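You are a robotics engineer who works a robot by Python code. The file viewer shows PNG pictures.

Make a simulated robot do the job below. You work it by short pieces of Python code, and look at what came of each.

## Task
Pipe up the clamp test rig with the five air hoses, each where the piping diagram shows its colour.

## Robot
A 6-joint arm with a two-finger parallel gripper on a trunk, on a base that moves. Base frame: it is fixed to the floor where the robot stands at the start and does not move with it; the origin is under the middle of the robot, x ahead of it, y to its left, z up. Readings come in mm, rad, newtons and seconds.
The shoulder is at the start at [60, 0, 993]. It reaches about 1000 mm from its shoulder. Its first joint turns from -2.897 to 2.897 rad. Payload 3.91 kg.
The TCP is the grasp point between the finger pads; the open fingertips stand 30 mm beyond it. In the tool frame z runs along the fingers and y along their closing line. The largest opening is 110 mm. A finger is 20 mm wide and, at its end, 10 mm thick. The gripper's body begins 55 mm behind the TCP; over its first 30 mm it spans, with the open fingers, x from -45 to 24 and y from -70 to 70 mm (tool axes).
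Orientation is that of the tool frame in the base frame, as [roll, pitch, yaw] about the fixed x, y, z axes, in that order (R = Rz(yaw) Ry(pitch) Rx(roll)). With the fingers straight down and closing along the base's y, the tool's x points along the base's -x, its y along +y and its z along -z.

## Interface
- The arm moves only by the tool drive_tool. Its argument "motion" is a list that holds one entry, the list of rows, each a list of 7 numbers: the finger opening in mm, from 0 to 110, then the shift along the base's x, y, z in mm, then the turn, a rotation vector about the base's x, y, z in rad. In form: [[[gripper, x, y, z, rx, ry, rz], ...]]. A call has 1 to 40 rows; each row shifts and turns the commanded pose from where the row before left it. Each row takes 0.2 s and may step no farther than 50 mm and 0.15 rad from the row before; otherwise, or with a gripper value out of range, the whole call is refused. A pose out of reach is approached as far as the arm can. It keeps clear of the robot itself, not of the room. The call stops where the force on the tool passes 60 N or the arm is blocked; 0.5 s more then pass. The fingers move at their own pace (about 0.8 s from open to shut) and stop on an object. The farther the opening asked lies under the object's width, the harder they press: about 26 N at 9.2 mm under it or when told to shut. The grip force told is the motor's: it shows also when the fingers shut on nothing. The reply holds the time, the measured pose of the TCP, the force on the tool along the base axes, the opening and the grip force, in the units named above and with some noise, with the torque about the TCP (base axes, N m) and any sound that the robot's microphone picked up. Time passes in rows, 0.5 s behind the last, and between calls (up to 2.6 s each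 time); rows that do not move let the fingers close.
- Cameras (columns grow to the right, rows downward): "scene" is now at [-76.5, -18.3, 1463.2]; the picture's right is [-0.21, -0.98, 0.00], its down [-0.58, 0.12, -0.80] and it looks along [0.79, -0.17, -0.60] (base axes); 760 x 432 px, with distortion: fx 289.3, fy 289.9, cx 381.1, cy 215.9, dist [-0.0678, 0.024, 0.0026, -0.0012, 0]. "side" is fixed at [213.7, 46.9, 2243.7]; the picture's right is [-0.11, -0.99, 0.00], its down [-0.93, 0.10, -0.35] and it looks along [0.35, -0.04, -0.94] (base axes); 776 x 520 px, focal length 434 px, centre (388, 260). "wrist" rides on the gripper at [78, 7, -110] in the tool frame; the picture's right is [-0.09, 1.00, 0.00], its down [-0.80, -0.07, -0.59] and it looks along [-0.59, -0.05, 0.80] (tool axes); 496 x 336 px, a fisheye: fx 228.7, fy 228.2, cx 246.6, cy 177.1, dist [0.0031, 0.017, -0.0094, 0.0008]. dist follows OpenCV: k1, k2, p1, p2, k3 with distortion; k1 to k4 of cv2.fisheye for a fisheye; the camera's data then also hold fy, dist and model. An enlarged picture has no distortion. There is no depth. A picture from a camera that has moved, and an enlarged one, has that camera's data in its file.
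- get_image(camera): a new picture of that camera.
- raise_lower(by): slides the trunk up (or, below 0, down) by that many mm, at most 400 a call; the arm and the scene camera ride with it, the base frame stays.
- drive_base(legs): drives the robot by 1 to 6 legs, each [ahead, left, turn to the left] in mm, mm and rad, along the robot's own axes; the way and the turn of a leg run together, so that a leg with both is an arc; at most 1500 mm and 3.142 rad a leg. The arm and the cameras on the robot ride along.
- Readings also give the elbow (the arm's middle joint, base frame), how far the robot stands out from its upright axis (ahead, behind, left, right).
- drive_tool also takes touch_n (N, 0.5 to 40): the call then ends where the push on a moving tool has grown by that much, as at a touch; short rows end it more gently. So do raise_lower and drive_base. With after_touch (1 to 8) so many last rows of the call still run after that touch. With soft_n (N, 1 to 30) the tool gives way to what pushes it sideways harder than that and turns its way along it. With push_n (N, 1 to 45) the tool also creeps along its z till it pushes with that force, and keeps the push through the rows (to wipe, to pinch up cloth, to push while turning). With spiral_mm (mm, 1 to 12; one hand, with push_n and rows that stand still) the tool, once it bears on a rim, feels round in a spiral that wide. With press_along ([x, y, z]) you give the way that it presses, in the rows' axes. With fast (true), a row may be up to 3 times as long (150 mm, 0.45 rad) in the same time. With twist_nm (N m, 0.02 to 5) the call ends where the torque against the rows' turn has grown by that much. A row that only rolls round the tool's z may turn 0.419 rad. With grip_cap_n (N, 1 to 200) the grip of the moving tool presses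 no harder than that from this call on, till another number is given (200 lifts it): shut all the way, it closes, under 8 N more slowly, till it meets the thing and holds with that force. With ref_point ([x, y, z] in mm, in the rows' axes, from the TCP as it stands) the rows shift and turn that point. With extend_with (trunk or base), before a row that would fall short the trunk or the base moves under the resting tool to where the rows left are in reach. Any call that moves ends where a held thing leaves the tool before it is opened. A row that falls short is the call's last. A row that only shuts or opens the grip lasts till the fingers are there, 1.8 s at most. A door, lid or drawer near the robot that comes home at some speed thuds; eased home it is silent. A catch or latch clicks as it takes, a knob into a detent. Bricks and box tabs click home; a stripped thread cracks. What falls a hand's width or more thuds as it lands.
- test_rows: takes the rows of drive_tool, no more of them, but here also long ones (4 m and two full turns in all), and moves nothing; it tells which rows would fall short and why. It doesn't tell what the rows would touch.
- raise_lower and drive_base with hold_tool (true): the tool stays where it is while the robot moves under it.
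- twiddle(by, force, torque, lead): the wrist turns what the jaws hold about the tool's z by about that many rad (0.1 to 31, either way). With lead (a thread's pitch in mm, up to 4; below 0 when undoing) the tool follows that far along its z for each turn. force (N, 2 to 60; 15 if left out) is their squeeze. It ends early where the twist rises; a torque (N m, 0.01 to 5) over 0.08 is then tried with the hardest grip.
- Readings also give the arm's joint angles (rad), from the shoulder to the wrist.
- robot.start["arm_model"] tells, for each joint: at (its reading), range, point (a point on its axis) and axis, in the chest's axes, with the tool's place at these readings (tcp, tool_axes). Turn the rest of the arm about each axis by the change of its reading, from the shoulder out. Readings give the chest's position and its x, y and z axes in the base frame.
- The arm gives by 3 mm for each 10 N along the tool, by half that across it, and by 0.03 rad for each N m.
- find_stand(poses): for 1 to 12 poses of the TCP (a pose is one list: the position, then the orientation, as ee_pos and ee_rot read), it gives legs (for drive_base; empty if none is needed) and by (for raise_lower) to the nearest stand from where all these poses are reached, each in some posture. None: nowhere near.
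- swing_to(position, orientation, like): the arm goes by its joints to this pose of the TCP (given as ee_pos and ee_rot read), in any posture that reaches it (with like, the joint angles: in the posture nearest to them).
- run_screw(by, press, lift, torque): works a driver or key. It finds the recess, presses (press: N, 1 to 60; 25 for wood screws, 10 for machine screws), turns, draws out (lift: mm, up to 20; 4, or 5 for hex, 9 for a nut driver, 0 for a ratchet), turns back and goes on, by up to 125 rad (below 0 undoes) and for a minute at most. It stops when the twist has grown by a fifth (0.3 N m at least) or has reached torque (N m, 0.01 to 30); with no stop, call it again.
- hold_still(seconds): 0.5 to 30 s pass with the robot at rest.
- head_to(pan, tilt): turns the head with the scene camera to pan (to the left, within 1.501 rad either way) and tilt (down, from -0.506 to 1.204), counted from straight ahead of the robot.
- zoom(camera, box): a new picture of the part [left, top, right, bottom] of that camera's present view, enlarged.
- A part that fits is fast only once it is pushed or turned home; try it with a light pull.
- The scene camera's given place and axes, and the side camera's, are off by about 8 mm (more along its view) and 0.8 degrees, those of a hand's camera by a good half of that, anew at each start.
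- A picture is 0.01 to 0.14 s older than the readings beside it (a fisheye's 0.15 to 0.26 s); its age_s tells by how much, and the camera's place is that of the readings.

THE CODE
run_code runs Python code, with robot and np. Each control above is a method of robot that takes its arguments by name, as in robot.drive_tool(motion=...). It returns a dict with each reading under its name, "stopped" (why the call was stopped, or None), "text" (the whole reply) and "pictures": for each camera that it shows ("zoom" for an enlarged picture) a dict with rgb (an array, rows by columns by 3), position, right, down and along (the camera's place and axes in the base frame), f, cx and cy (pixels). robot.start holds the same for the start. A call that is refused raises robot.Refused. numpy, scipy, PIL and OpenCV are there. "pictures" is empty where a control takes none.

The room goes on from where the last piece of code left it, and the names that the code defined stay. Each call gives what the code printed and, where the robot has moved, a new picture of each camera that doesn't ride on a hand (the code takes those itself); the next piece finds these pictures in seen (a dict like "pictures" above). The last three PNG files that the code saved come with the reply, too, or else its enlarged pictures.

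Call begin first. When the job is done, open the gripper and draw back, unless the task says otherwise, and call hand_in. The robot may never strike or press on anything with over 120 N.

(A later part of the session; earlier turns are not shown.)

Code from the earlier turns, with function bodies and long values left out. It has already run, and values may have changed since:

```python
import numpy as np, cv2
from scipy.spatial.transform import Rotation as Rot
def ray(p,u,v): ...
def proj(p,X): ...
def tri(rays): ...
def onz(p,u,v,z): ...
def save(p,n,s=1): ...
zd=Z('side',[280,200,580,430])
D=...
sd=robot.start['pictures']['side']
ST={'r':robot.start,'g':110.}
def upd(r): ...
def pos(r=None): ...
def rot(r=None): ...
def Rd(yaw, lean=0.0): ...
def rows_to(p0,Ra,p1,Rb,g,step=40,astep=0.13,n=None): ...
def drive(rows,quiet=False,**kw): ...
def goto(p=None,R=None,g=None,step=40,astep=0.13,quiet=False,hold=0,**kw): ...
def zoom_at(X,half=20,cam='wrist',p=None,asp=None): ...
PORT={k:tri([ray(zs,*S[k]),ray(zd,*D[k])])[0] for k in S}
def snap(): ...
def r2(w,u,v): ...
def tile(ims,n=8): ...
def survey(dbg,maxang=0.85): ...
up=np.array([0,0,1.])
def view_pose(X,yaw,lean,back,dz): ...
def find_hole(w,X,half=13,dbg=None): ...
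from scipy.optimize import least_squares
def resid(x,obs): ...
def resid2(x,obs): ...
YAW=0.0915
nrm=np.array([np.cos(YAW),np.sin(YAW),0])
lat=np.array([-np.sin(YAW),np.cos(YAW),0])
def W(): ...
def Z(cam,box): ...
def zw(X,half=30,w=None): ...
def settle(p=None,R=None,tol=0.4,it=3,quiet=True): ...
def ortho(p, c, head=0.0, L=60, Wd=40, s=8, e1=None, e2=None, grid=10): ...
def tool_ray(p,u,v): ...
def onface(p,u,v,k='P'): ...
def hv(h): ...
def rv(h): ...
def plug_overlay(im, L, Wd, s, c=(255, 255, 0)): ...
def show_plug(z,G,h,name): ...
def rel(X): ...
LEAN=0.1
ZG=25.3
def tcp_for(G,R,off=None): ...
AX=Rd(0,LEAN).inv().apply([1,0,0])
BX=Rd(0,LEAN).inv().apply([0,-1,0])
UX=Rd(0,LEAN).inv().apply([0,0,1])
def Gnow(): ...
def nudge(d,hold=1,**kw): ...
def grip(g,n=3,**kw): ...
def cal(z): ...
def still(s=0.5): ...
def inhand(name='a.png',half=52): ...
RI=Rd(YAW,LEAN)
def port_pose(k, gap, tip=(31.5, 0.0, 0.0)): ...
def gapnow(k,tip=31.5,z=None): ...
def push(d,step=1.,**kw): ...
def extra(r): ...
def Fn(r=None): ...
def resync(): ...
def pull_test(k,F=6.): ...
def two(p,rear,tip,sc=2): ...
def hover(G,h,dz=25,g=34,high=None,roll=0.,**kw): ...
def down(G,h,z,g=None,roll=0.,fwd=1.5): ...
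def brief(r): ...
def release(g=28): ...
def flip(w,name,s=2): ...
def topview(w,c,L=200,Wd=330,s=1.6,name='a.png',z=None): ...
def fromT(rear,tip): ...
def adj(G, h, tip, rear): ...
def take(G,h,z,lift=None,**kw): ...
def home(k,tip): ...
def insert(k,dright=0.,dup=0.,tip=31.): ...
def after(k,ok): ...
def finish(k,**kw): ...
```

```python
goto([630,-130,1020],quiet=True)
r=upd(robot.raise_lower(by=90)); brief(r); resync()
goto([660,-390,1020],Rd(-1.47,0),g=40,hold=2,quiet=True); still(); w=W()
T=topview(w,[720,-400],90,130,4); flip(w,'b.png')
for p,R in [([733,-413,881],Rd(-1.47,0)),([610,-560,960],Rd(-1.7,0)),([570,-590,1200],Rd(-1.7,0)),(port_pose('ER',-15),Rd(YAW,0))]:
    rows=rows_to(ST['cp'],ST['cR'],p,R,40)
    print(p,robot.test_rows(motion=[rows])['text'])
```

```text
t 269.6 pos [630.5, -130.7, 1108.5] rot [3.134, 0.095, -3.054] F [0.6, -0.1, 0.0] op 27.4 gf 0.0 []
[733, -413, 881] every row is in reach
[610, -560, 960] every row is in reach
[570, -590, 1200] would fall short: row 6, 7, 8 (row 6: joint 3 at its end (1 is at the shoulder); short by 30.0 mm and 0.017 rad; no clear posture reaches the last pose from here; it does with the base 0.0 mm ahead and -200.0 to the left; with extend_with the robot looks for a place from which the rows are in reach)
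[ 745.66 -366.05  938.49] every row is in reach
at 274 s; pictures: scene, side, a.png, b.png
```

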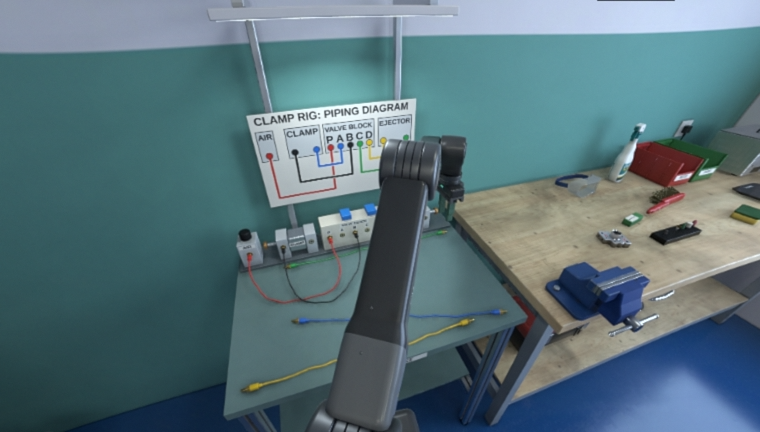

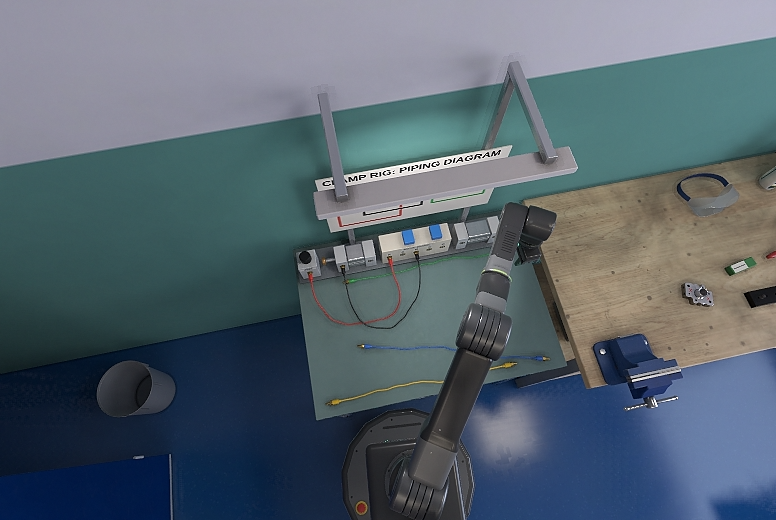

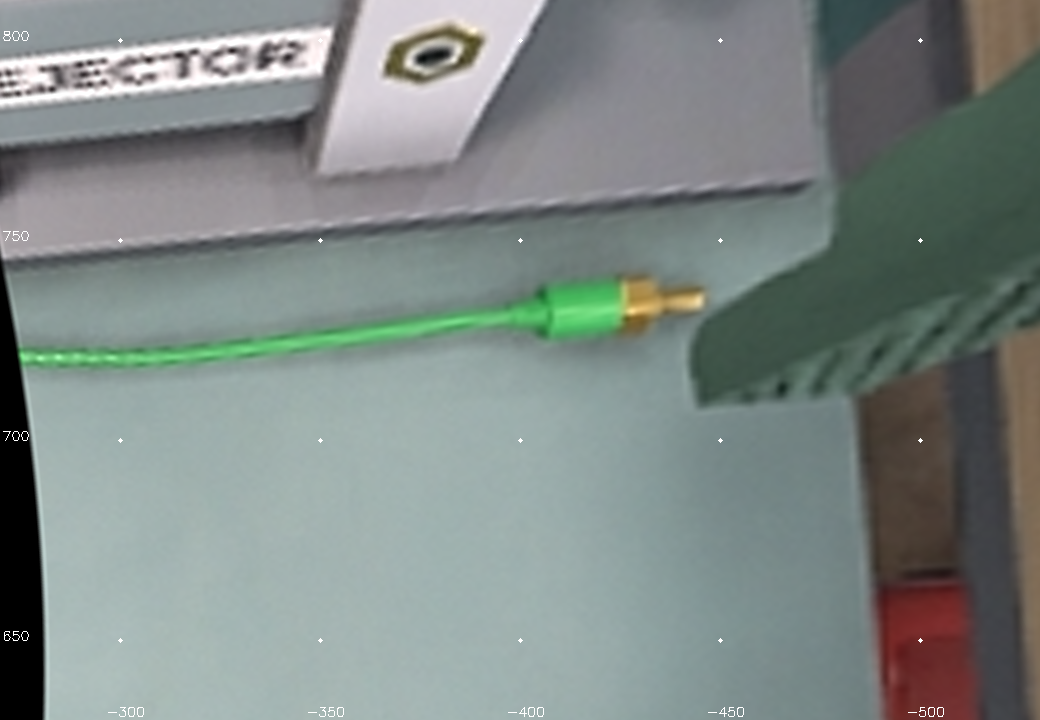

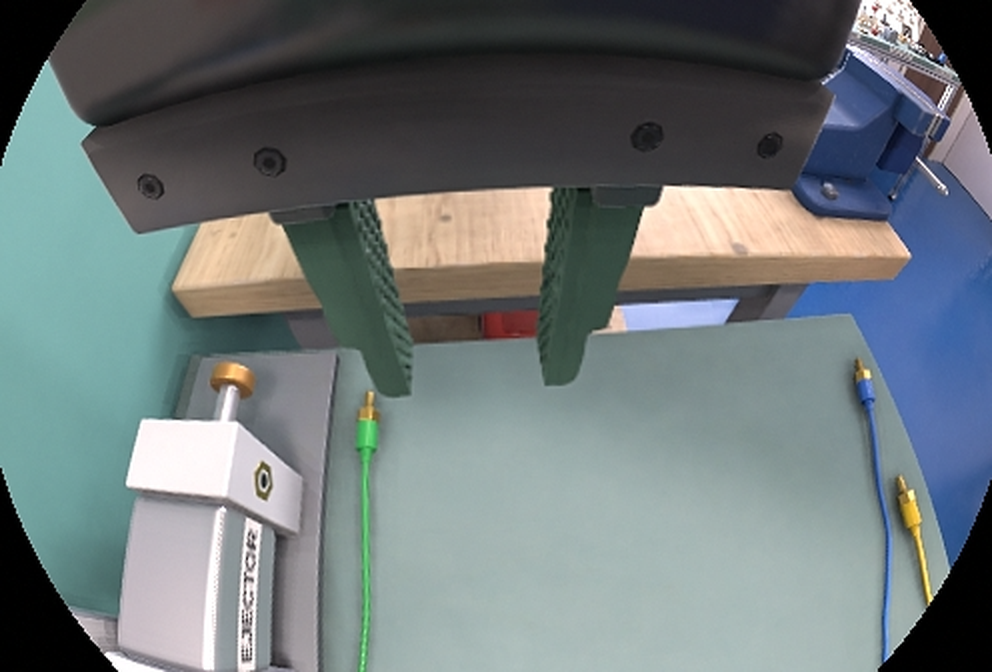

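```python
def rf(w,u,v): return ray(w,495-(u/2-0.25),335-(v/2-0.25))
def fz(w,u,v,z):
    o,d=rf(w,u,v); return o+d*(z-o[2])/d[2]
print('block top right',fz(w,237,420,944),fz(w,140,420,944),'port',fz(w,263,480,913.3),'knob',fz(w,232,380,913))
print('plate edge',fz(w,332,440,861),fz(w,322,560,861))
def refit(p,pts,uvs):
    Rm=np.stack([p['right'],p['down'],p['along']],1)
    def mk(x,q=p):
        z=dict(q); Rq=np.stack([q['right'],q['down'],q['along']],1); z['position']=q['position']+Rq@x[:3]; z['right'],z['down'],z['along']=(Rq@Rot.from_rotvec(x[3:]).as_matrix()).T; return z
    s=least_squares(lambda x:np.r_[(proj(mk(x),pts)-uvs).ravel(),x[:3]/12,x[3:]/0.014],np.zeros(6)); print(s.x,np.abs(s.fun[:-6]).max())
    return lambda q: mk(s.x,q)
calside=refit(zd,np.array([PORT[k] for k in D]+[[570.2,183,856],[642.5,239,856],[646.5,-349,856]]),np.array(list(D.values())+[(179,259),(140,215),(535,171)],float))
sdc=calside(sd)
print('bench back corner',tri([rf(w,172,290),ray(sdc,522,200)]),'front corner',tri([rf(w,911,254),ray(sdc,589,389)]))
G,h=fromT((512,316),(706,297)); print(G,h)
```

```text
block top right [ 767.56 -381.87  944.  ] [ 826.3  -374.82  944.  ] port [ 764.33 -364.09  913.3 ] knob [ 800.   -417.81  913.  ]
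plate edge [ 752.8  -408.07  861.  ] [ 747.31 -334.66  861.  ]
[ 9.67 -0.03  0.64  0.   -0.01 -0.  ] 2.299056197686923
bench back corner (array([ 893.46, -488.7 ,  903.03]), [3.83, 3.83]) front corner (array([ 255.57, -553.91,  898.35]), [5.17, 5.17])
[ 732.48 -413.16  856.  ] -1.4731695295569767
at 274 s; pictures: none, as the robot has not moved
```

```python
def set_lean(l):
    global LEAN,ZG,AX,BX,UX,RI
    LEAN=l; ZG=30-(5.7-10*abs(np.sin(l)))/np.cos(l)
    Ri=Rd(0,l).inv(); AX=Ri.apply([1,0,0]); BX=Ri.apply([0,-1,0]); UX=Ri.apply([0,0,1]); RI=Rd(YAW,l); print(ZG)
set_lean(0.)
Gs=G+hv(h)*3+rv(h)*4.5
w,z=hover(Gs,h,high=1000,g=26,touch_n=4,dz=22)
brief(ST['r']); print(ST['r']['joint angles'])
show_plug(z,G,h,'a.png'); flip(w,'b.png')
```

```text
24.3
t 280.2 pos [724.8, -414.4, 903.1] rot [-3.137, 0.0, 1.666] F [0.02, -0.24, -0.11] op 25.7 gf 0.0 []
[0.473, 1.456, 0.0, 0.176, -0.003, 1.513, 1.004]
at 280 s; pictures: scene, side, a.png, b.png
```

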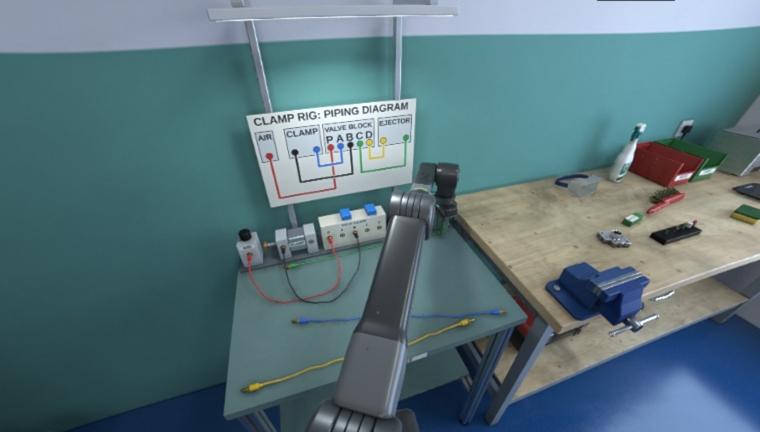

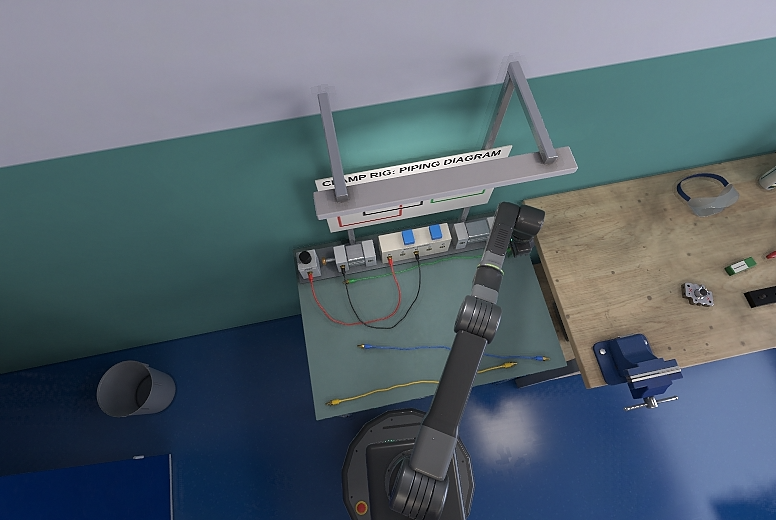

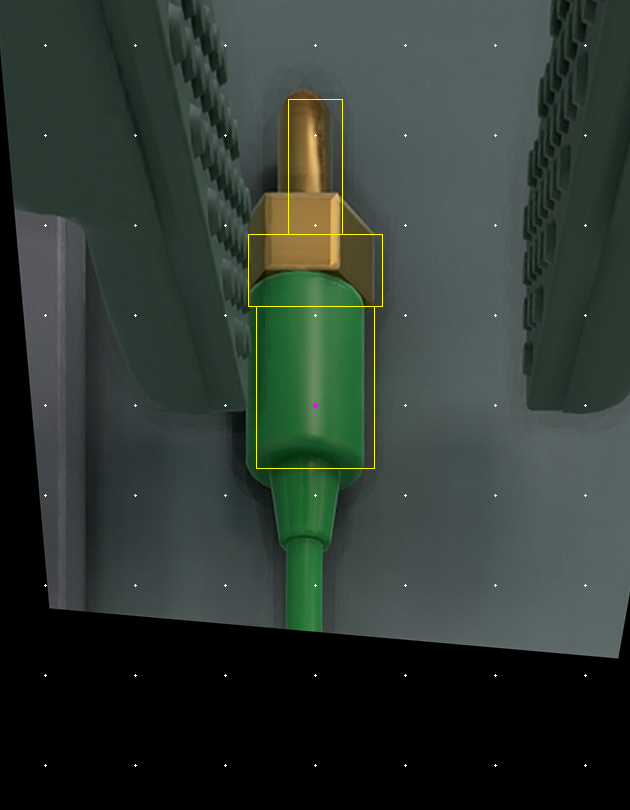

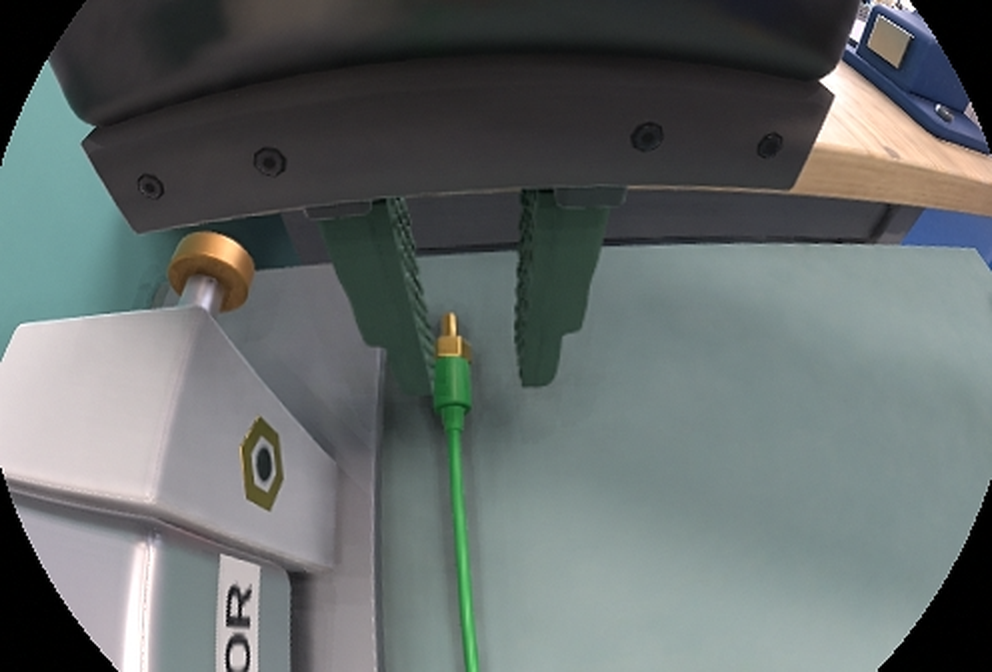

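```python
G,h=adj(G,h,(304,89),(304,545)); print(G,h)
ok=down(G+rv(h)*2.8,h,z,g=26,roll=0.04,fwd=2.0)
print(ok,ST['r']['joint angles'])
im,z=inhand(); flip(W(),'b.png')
```

```text
[ 733.74 -413.45  856.  ] -1.4731695295569776
t 283.3 pos [729.3, -416.1, 881.2] rot [3.101, 0.004, 1.675] F [0.2, -0.5, 1.3] op 25.8 gf 0.2 ['stopped in row 7: the force on the tool changed by as much as was aske']
touch at dz 0.92
True [0.478, 1.468, 0.0, 0.206, 0.021, 1.428, 0.986]
at 284 s; pictures: scene, side, a.png, b.png
```

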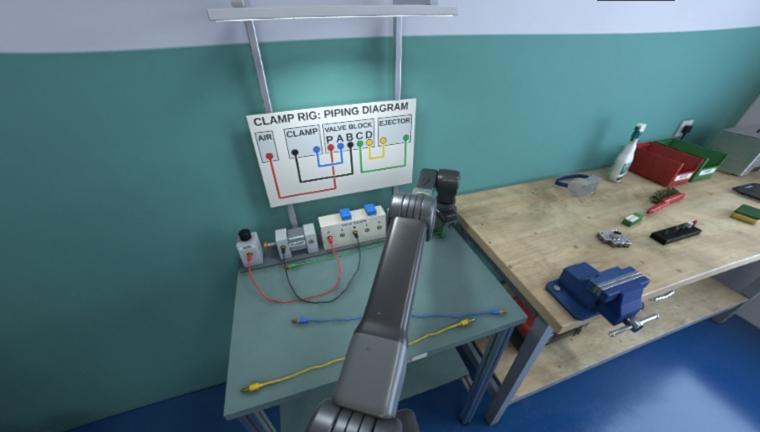

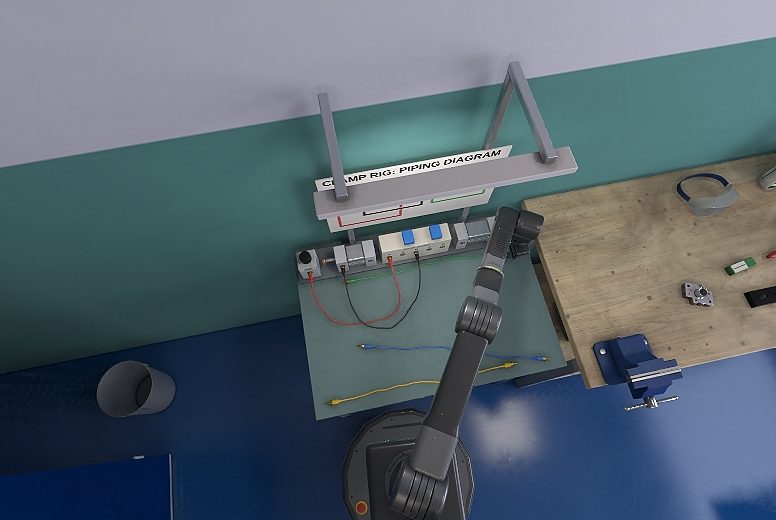

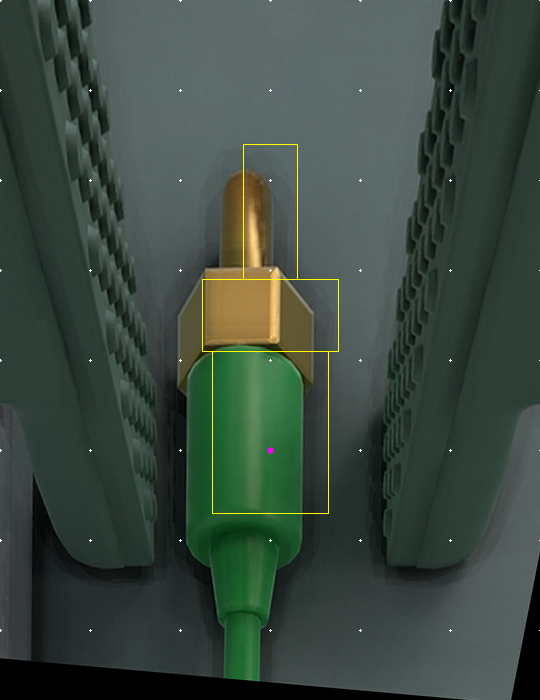

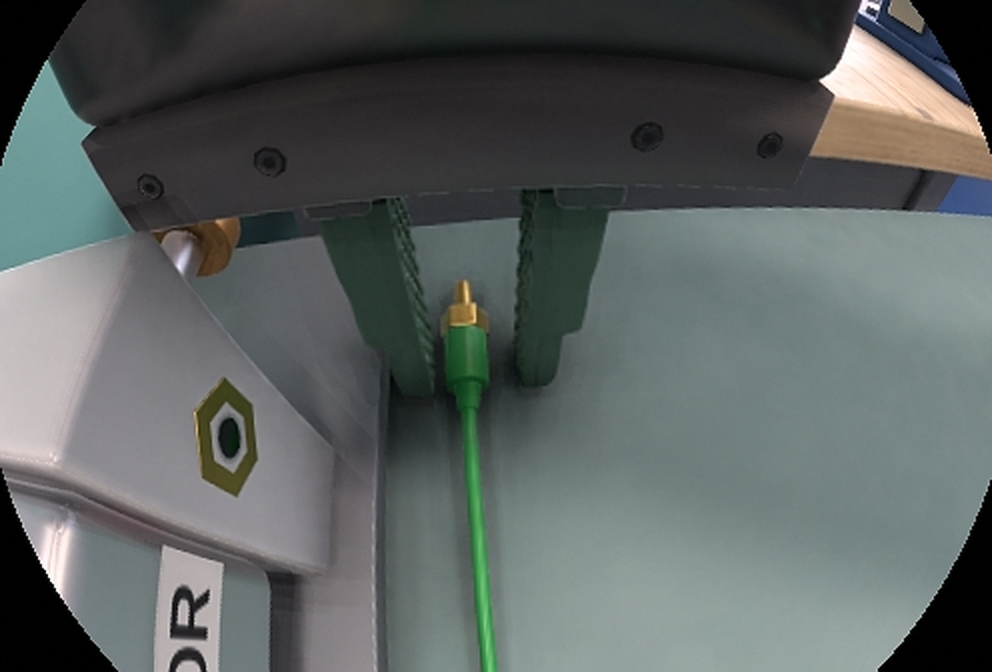

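```python
grip(17,quiet=True); grip(0); resync()
goto(ST['cp']+np.array([-12,-4,20]),step=5,quiet=True)
i1,_=inhand(None)
goto([680,-450,950],Rd(-1.55,0),step=10,quiet=True)
r=goto([610,-560,975],Rd(-1.7,0),step=10,hold=2)
i2,_=inhand(None); save(np.hstack([i1,i2]),'a.png')
save(Z('side',[290,220,590,370]),'b.png')
```

```text
t 286.8 pos [729.2, -416.1, 882.6] rot [3.101, 0.001, 1.676] F [0.15, -0.16, 0.79] op 13.7 gf 25.8 []
t 294.8 pos [609.8, -559.9, 974.2] rot [3.141, -0.004, 1.441] F [-0.28, -0.22, -0.37] op 13.7 gf 25.8 []
at 296 s; pictures: scene, side, a.png, b.png
```

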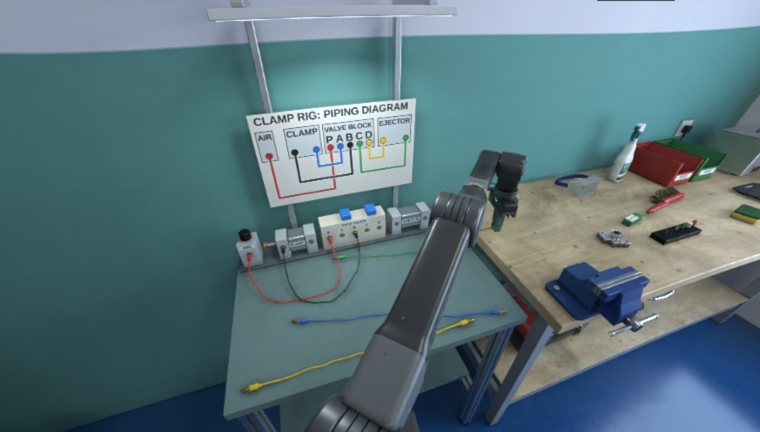

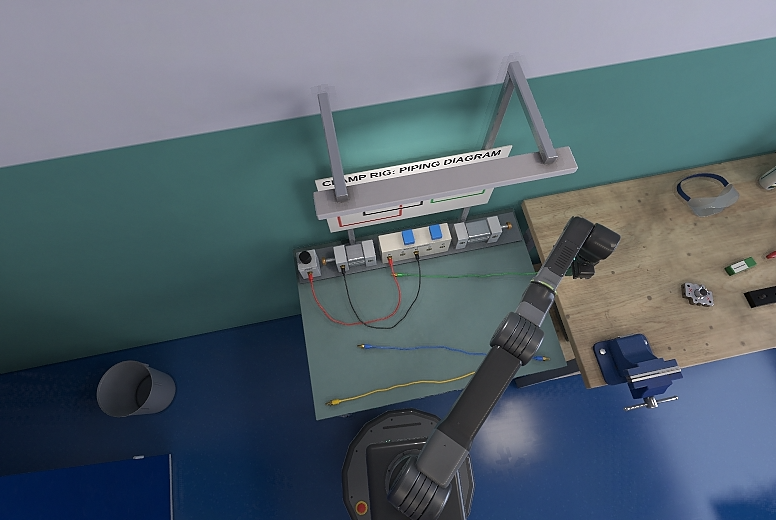

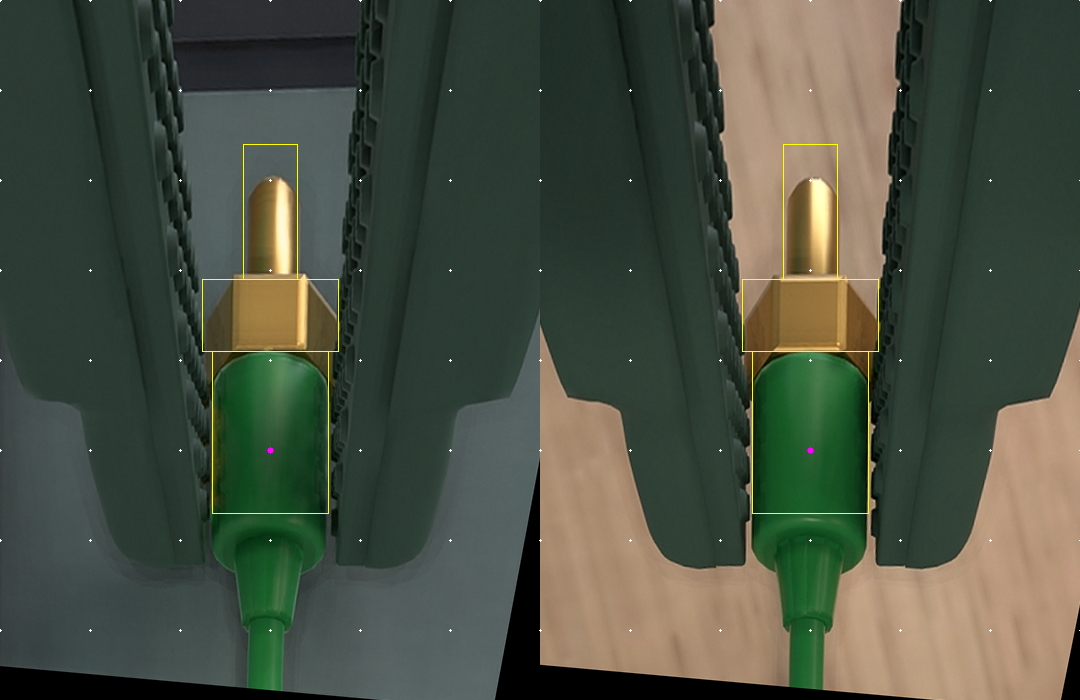

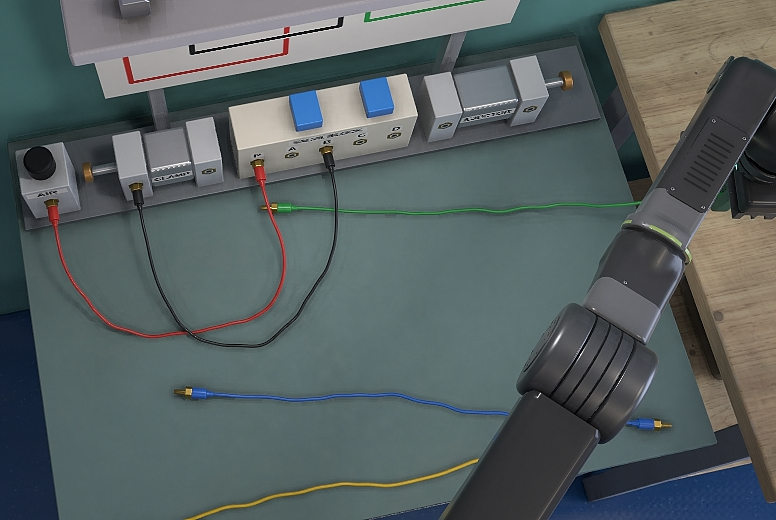

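```python
p1,R1=[590,-630,1030],Rd(-1.7,0.45); p2,R2=[580,-655,1100],Rd(-1.7,0.65)
rows=rows_to(ST['cp'],ST['cR'],p1,R1,40,10)+rows_to(np.array(p1,float),R1,p2,R2,40,10)
print(robot.test_rows(motion=[rows])['text'])
r=goto(p1,R1,step=8,hold=2)
save(Z('side',[350,230,520,330]),'a.png')
```

```text
every row is in reach
t 298.5 pos [589.6, -630.2, 1028.1] rot [3.139, 0.451, 1.438] F [0.3, 0.09, 0.36] op 13.7 gf 26.2 []
at 299 s; pictures: scene, side, a.png
```

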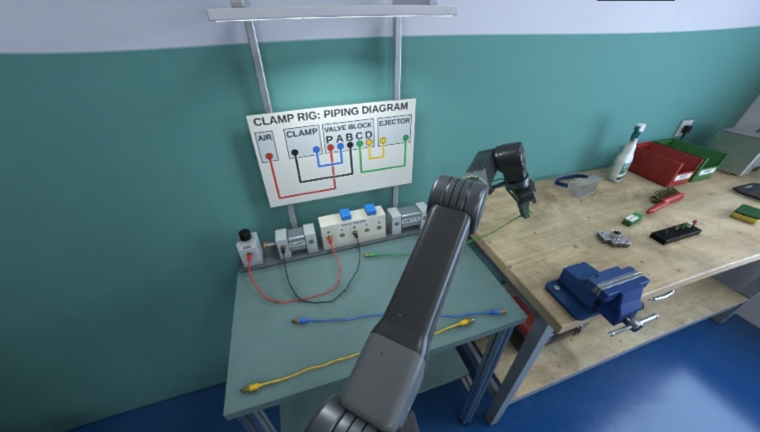

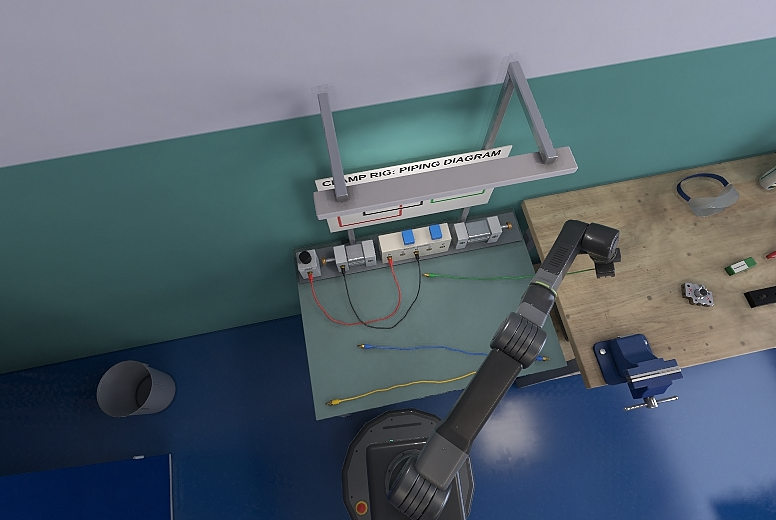

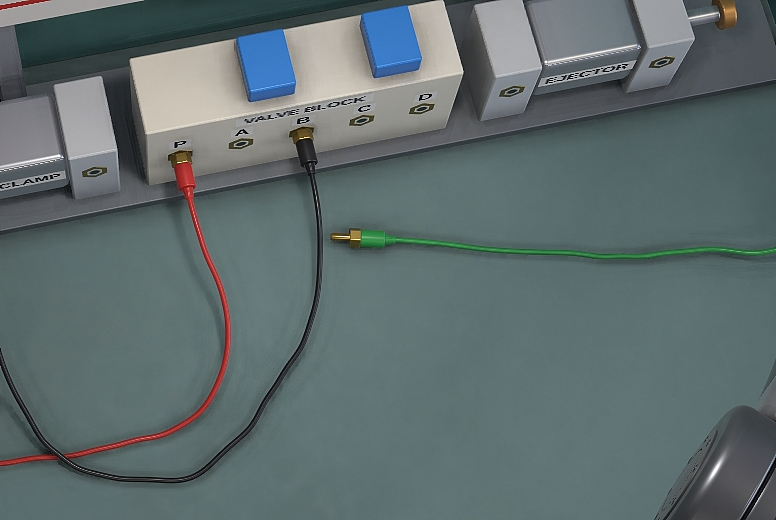

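```python
r=goto([583,-650,1070],Rd(-1.7,0.6),step=8,hold=1,quiet=True)
goto([530,-560,1040],Rd(-1.4,0.35),step=12,astep=0.08,quiet=True)
goto([560,-460,990],Rd(-0.6,0.1),step=12,astep=0.08,quiet=True)
TIP=28.8
r=goto(port_pose('ER',35,(TIP,0,0))+up*10,RI,step=12,astep=0.08,hold=2)
w=W(); flip(w,'b.png')
goto(port_pose('ER',10,(TIP,0,0)),step=8,hold=2)
i2,z=inhand('c.png'); print(gapnow('ER',TIP),gapnow('ER',TIP,z=z),ST['r']['joint angles'])
```

```text
t 309.2 pos [699.3, -368.9, 947.5] rot [3.141, 0.0, -3.055] F [0.06, 0.1, -0.01] op 13.8 gf 26.0 []
t 311.4 pos [724.6, -368.0, 938.6] rot [3.141, 0.0, -3.057] F [-0.47, 0.26, 0.16] op 13.7 gf 26.0 []
[-11.04  -0.37   0.88] [-11.37  -0.68   0.93] [0.419, 1.316, 0.0, 0.38, 0.0, 1.443, -0.504]
at 313 s; pictures: scene, side, b.png, c.png
```

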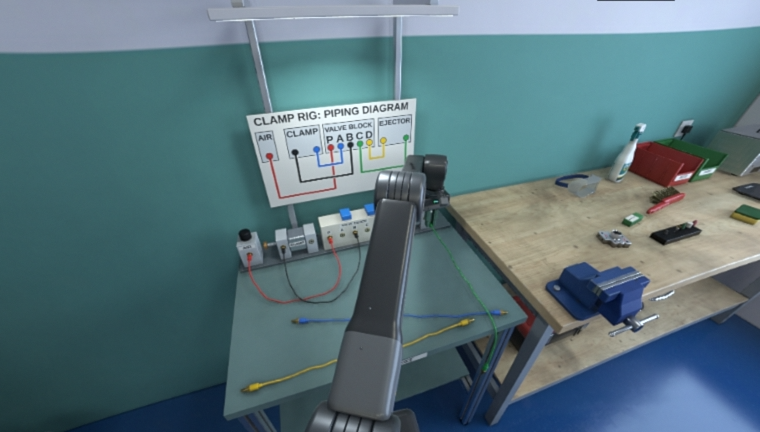

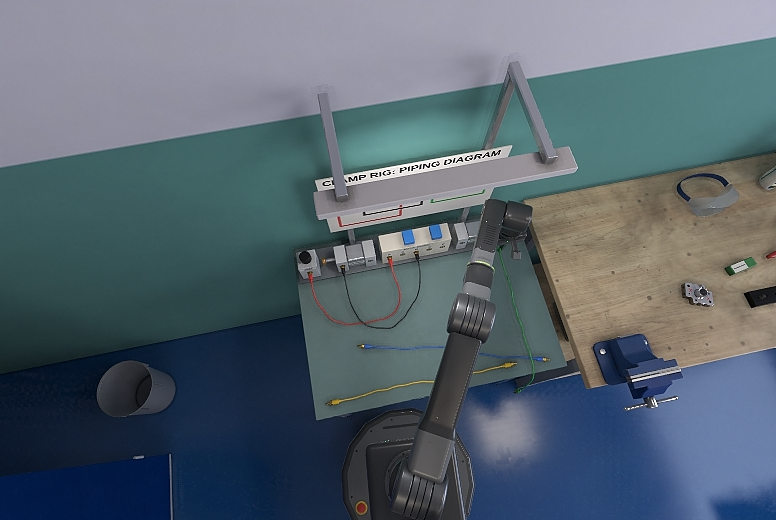

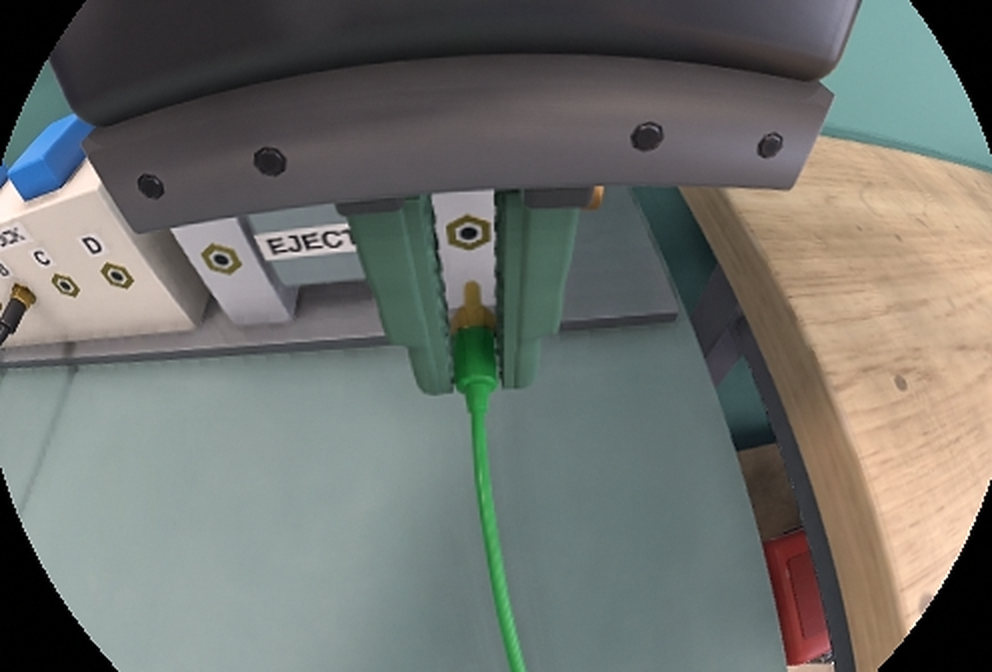

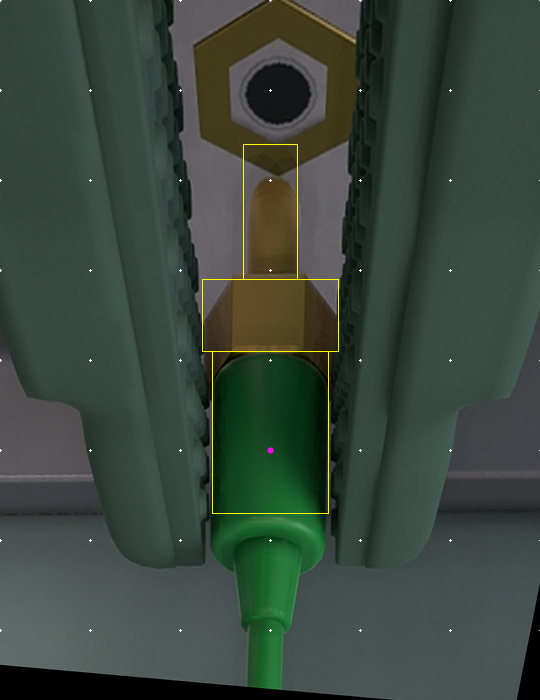

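```python
save(Z('scene',[410,220,550,390]),'a.png'); zz=Z('side',[450,250,600,410]); save(zz,'b.png')
```

```text
at 317 s; pictures: a.png, b.png
```

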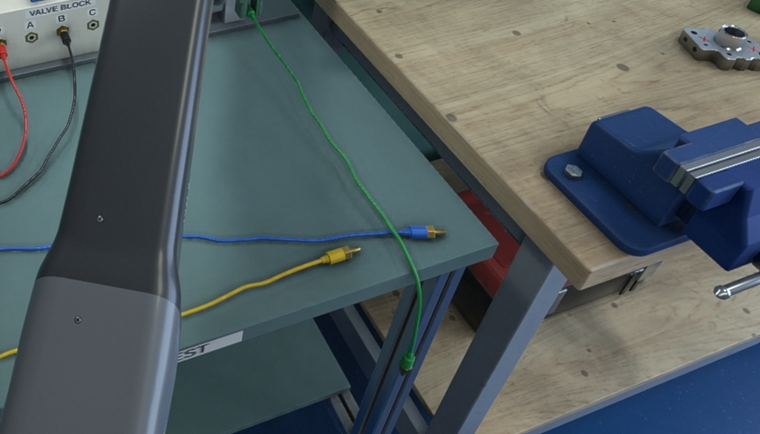

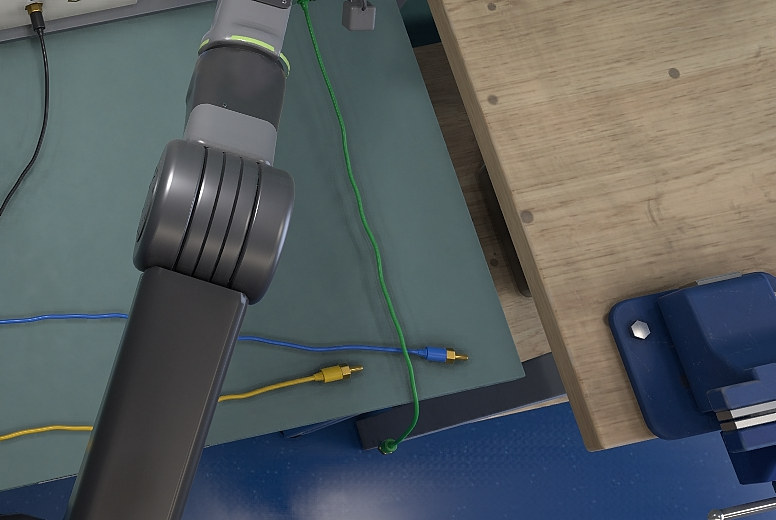

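```python
finish('ER',dright=0.5,dup=0.2,tip=TIP)
```

```text
t 322.0 pos [744.1, -365.3, 937.9] rot [3.141, -0.002, -3.057] F [-2.3, -1.1, -0.1] op 13.7 gf 26.2 ['stopped in row 20: the force on the tool changed by as much as was ask']
first stop [ 8.24 -0.91  0.28] [-2.43  0.69  0.26]
   0 [ 8.27 -0.87  0.38] [-4.95  0.83 -0.8 ] 0.13 []
   1 [ 8.32 -0.89  0.48] [-7.54  1.34 -1.29] 0.21 []
   2 [ 9.33 -0.41 -0.02] [-10.33   0.21   0.26] 0.21 []
   3 [10.1   0.62  0.88] [-12.06   0.7    1.72] 0.25 []
   4 [12.59  0.57 -0.32] [-11.32   0.88   1.46] 0.23 []
   5 [13.18  0.59 -0.32] [-10.04   1.77   1.09] 0.21 ['heard: snap']
   6 [13.8  -1.15  0.68] [-10.77   1.57   1.1 ] 0.22 []
   7 [13.92 -1.21  0.58] [-13.83   0.11   1.34] 0.32 []
   8 [14.02 -0.87  0.38] [-15.81   0.75   1.94] 0.35 []
   9 [15.26  0.41  0.79] [-20.92   0.28   1.42] 0.5 []
pull [ 6.91  2.33 -2.63] moved 0.01 steps 4 []
rest [ 2.09  1.93 -1.72]
at 338 s; pictures: scene, side, a.png, b.png
```

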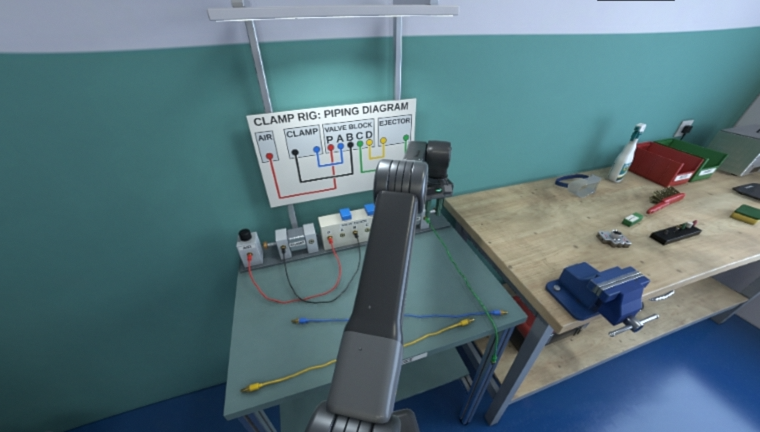

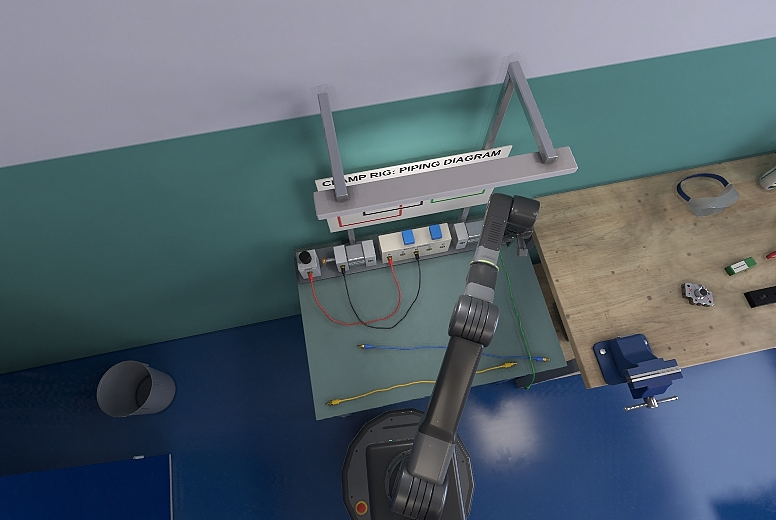

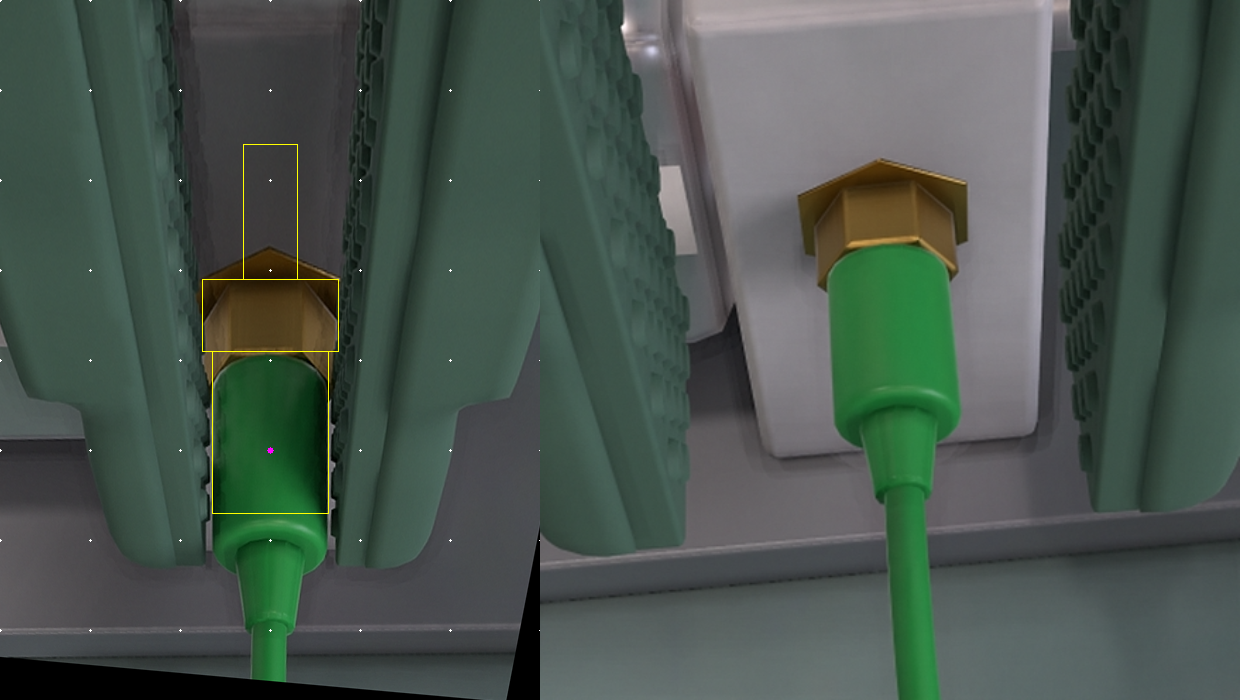

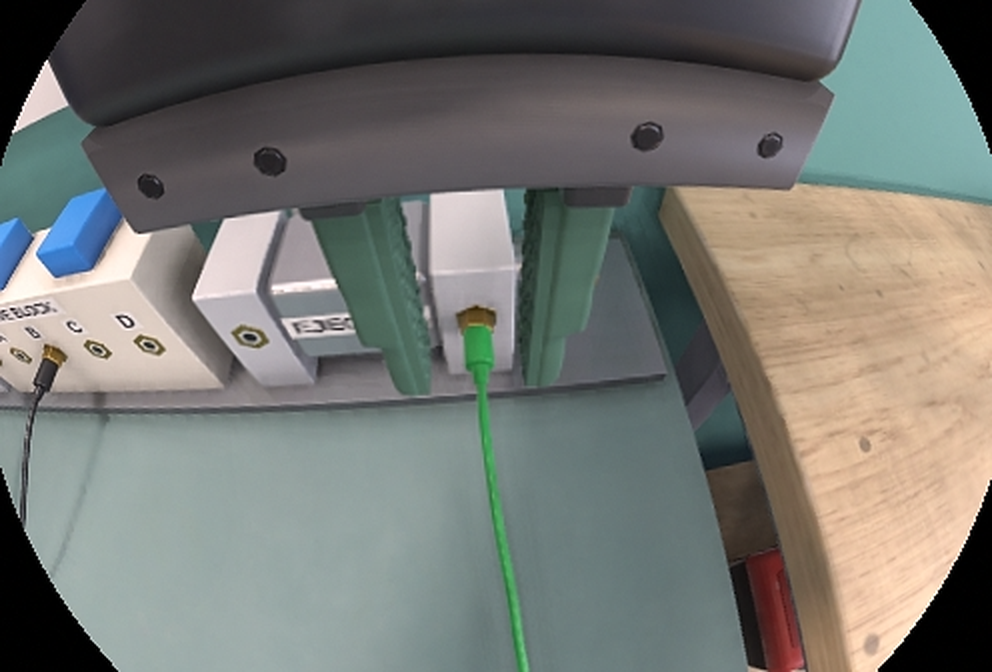

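```python
set_lean(0.1)
goto([600,-380,1020],Rd(0.1,0),g=60,quiet=True)
goto([400,-330,990],Rd(0.1,0),hold=2,quiet=True); still(); wa=W()
goto([400,-440,990],Rd(0.1,0),hold=2,quiet=True); still(); wb=W()
T=topview(wa,[420,-400],130,130,3.5,'a.png',z=852); T=topview(wb,[420,-400],130,130,3.5,'b.png',z=852); flip(wb,'c.png')
print(ST['r']['joint angles'])
```

```text
25.27472748597191
[0.796, 0.771, 0.0, 1.339, -0.002, 1.03, -0.894]
at 344 s; pictures: scene, side, a.png, b.png, c.png
```

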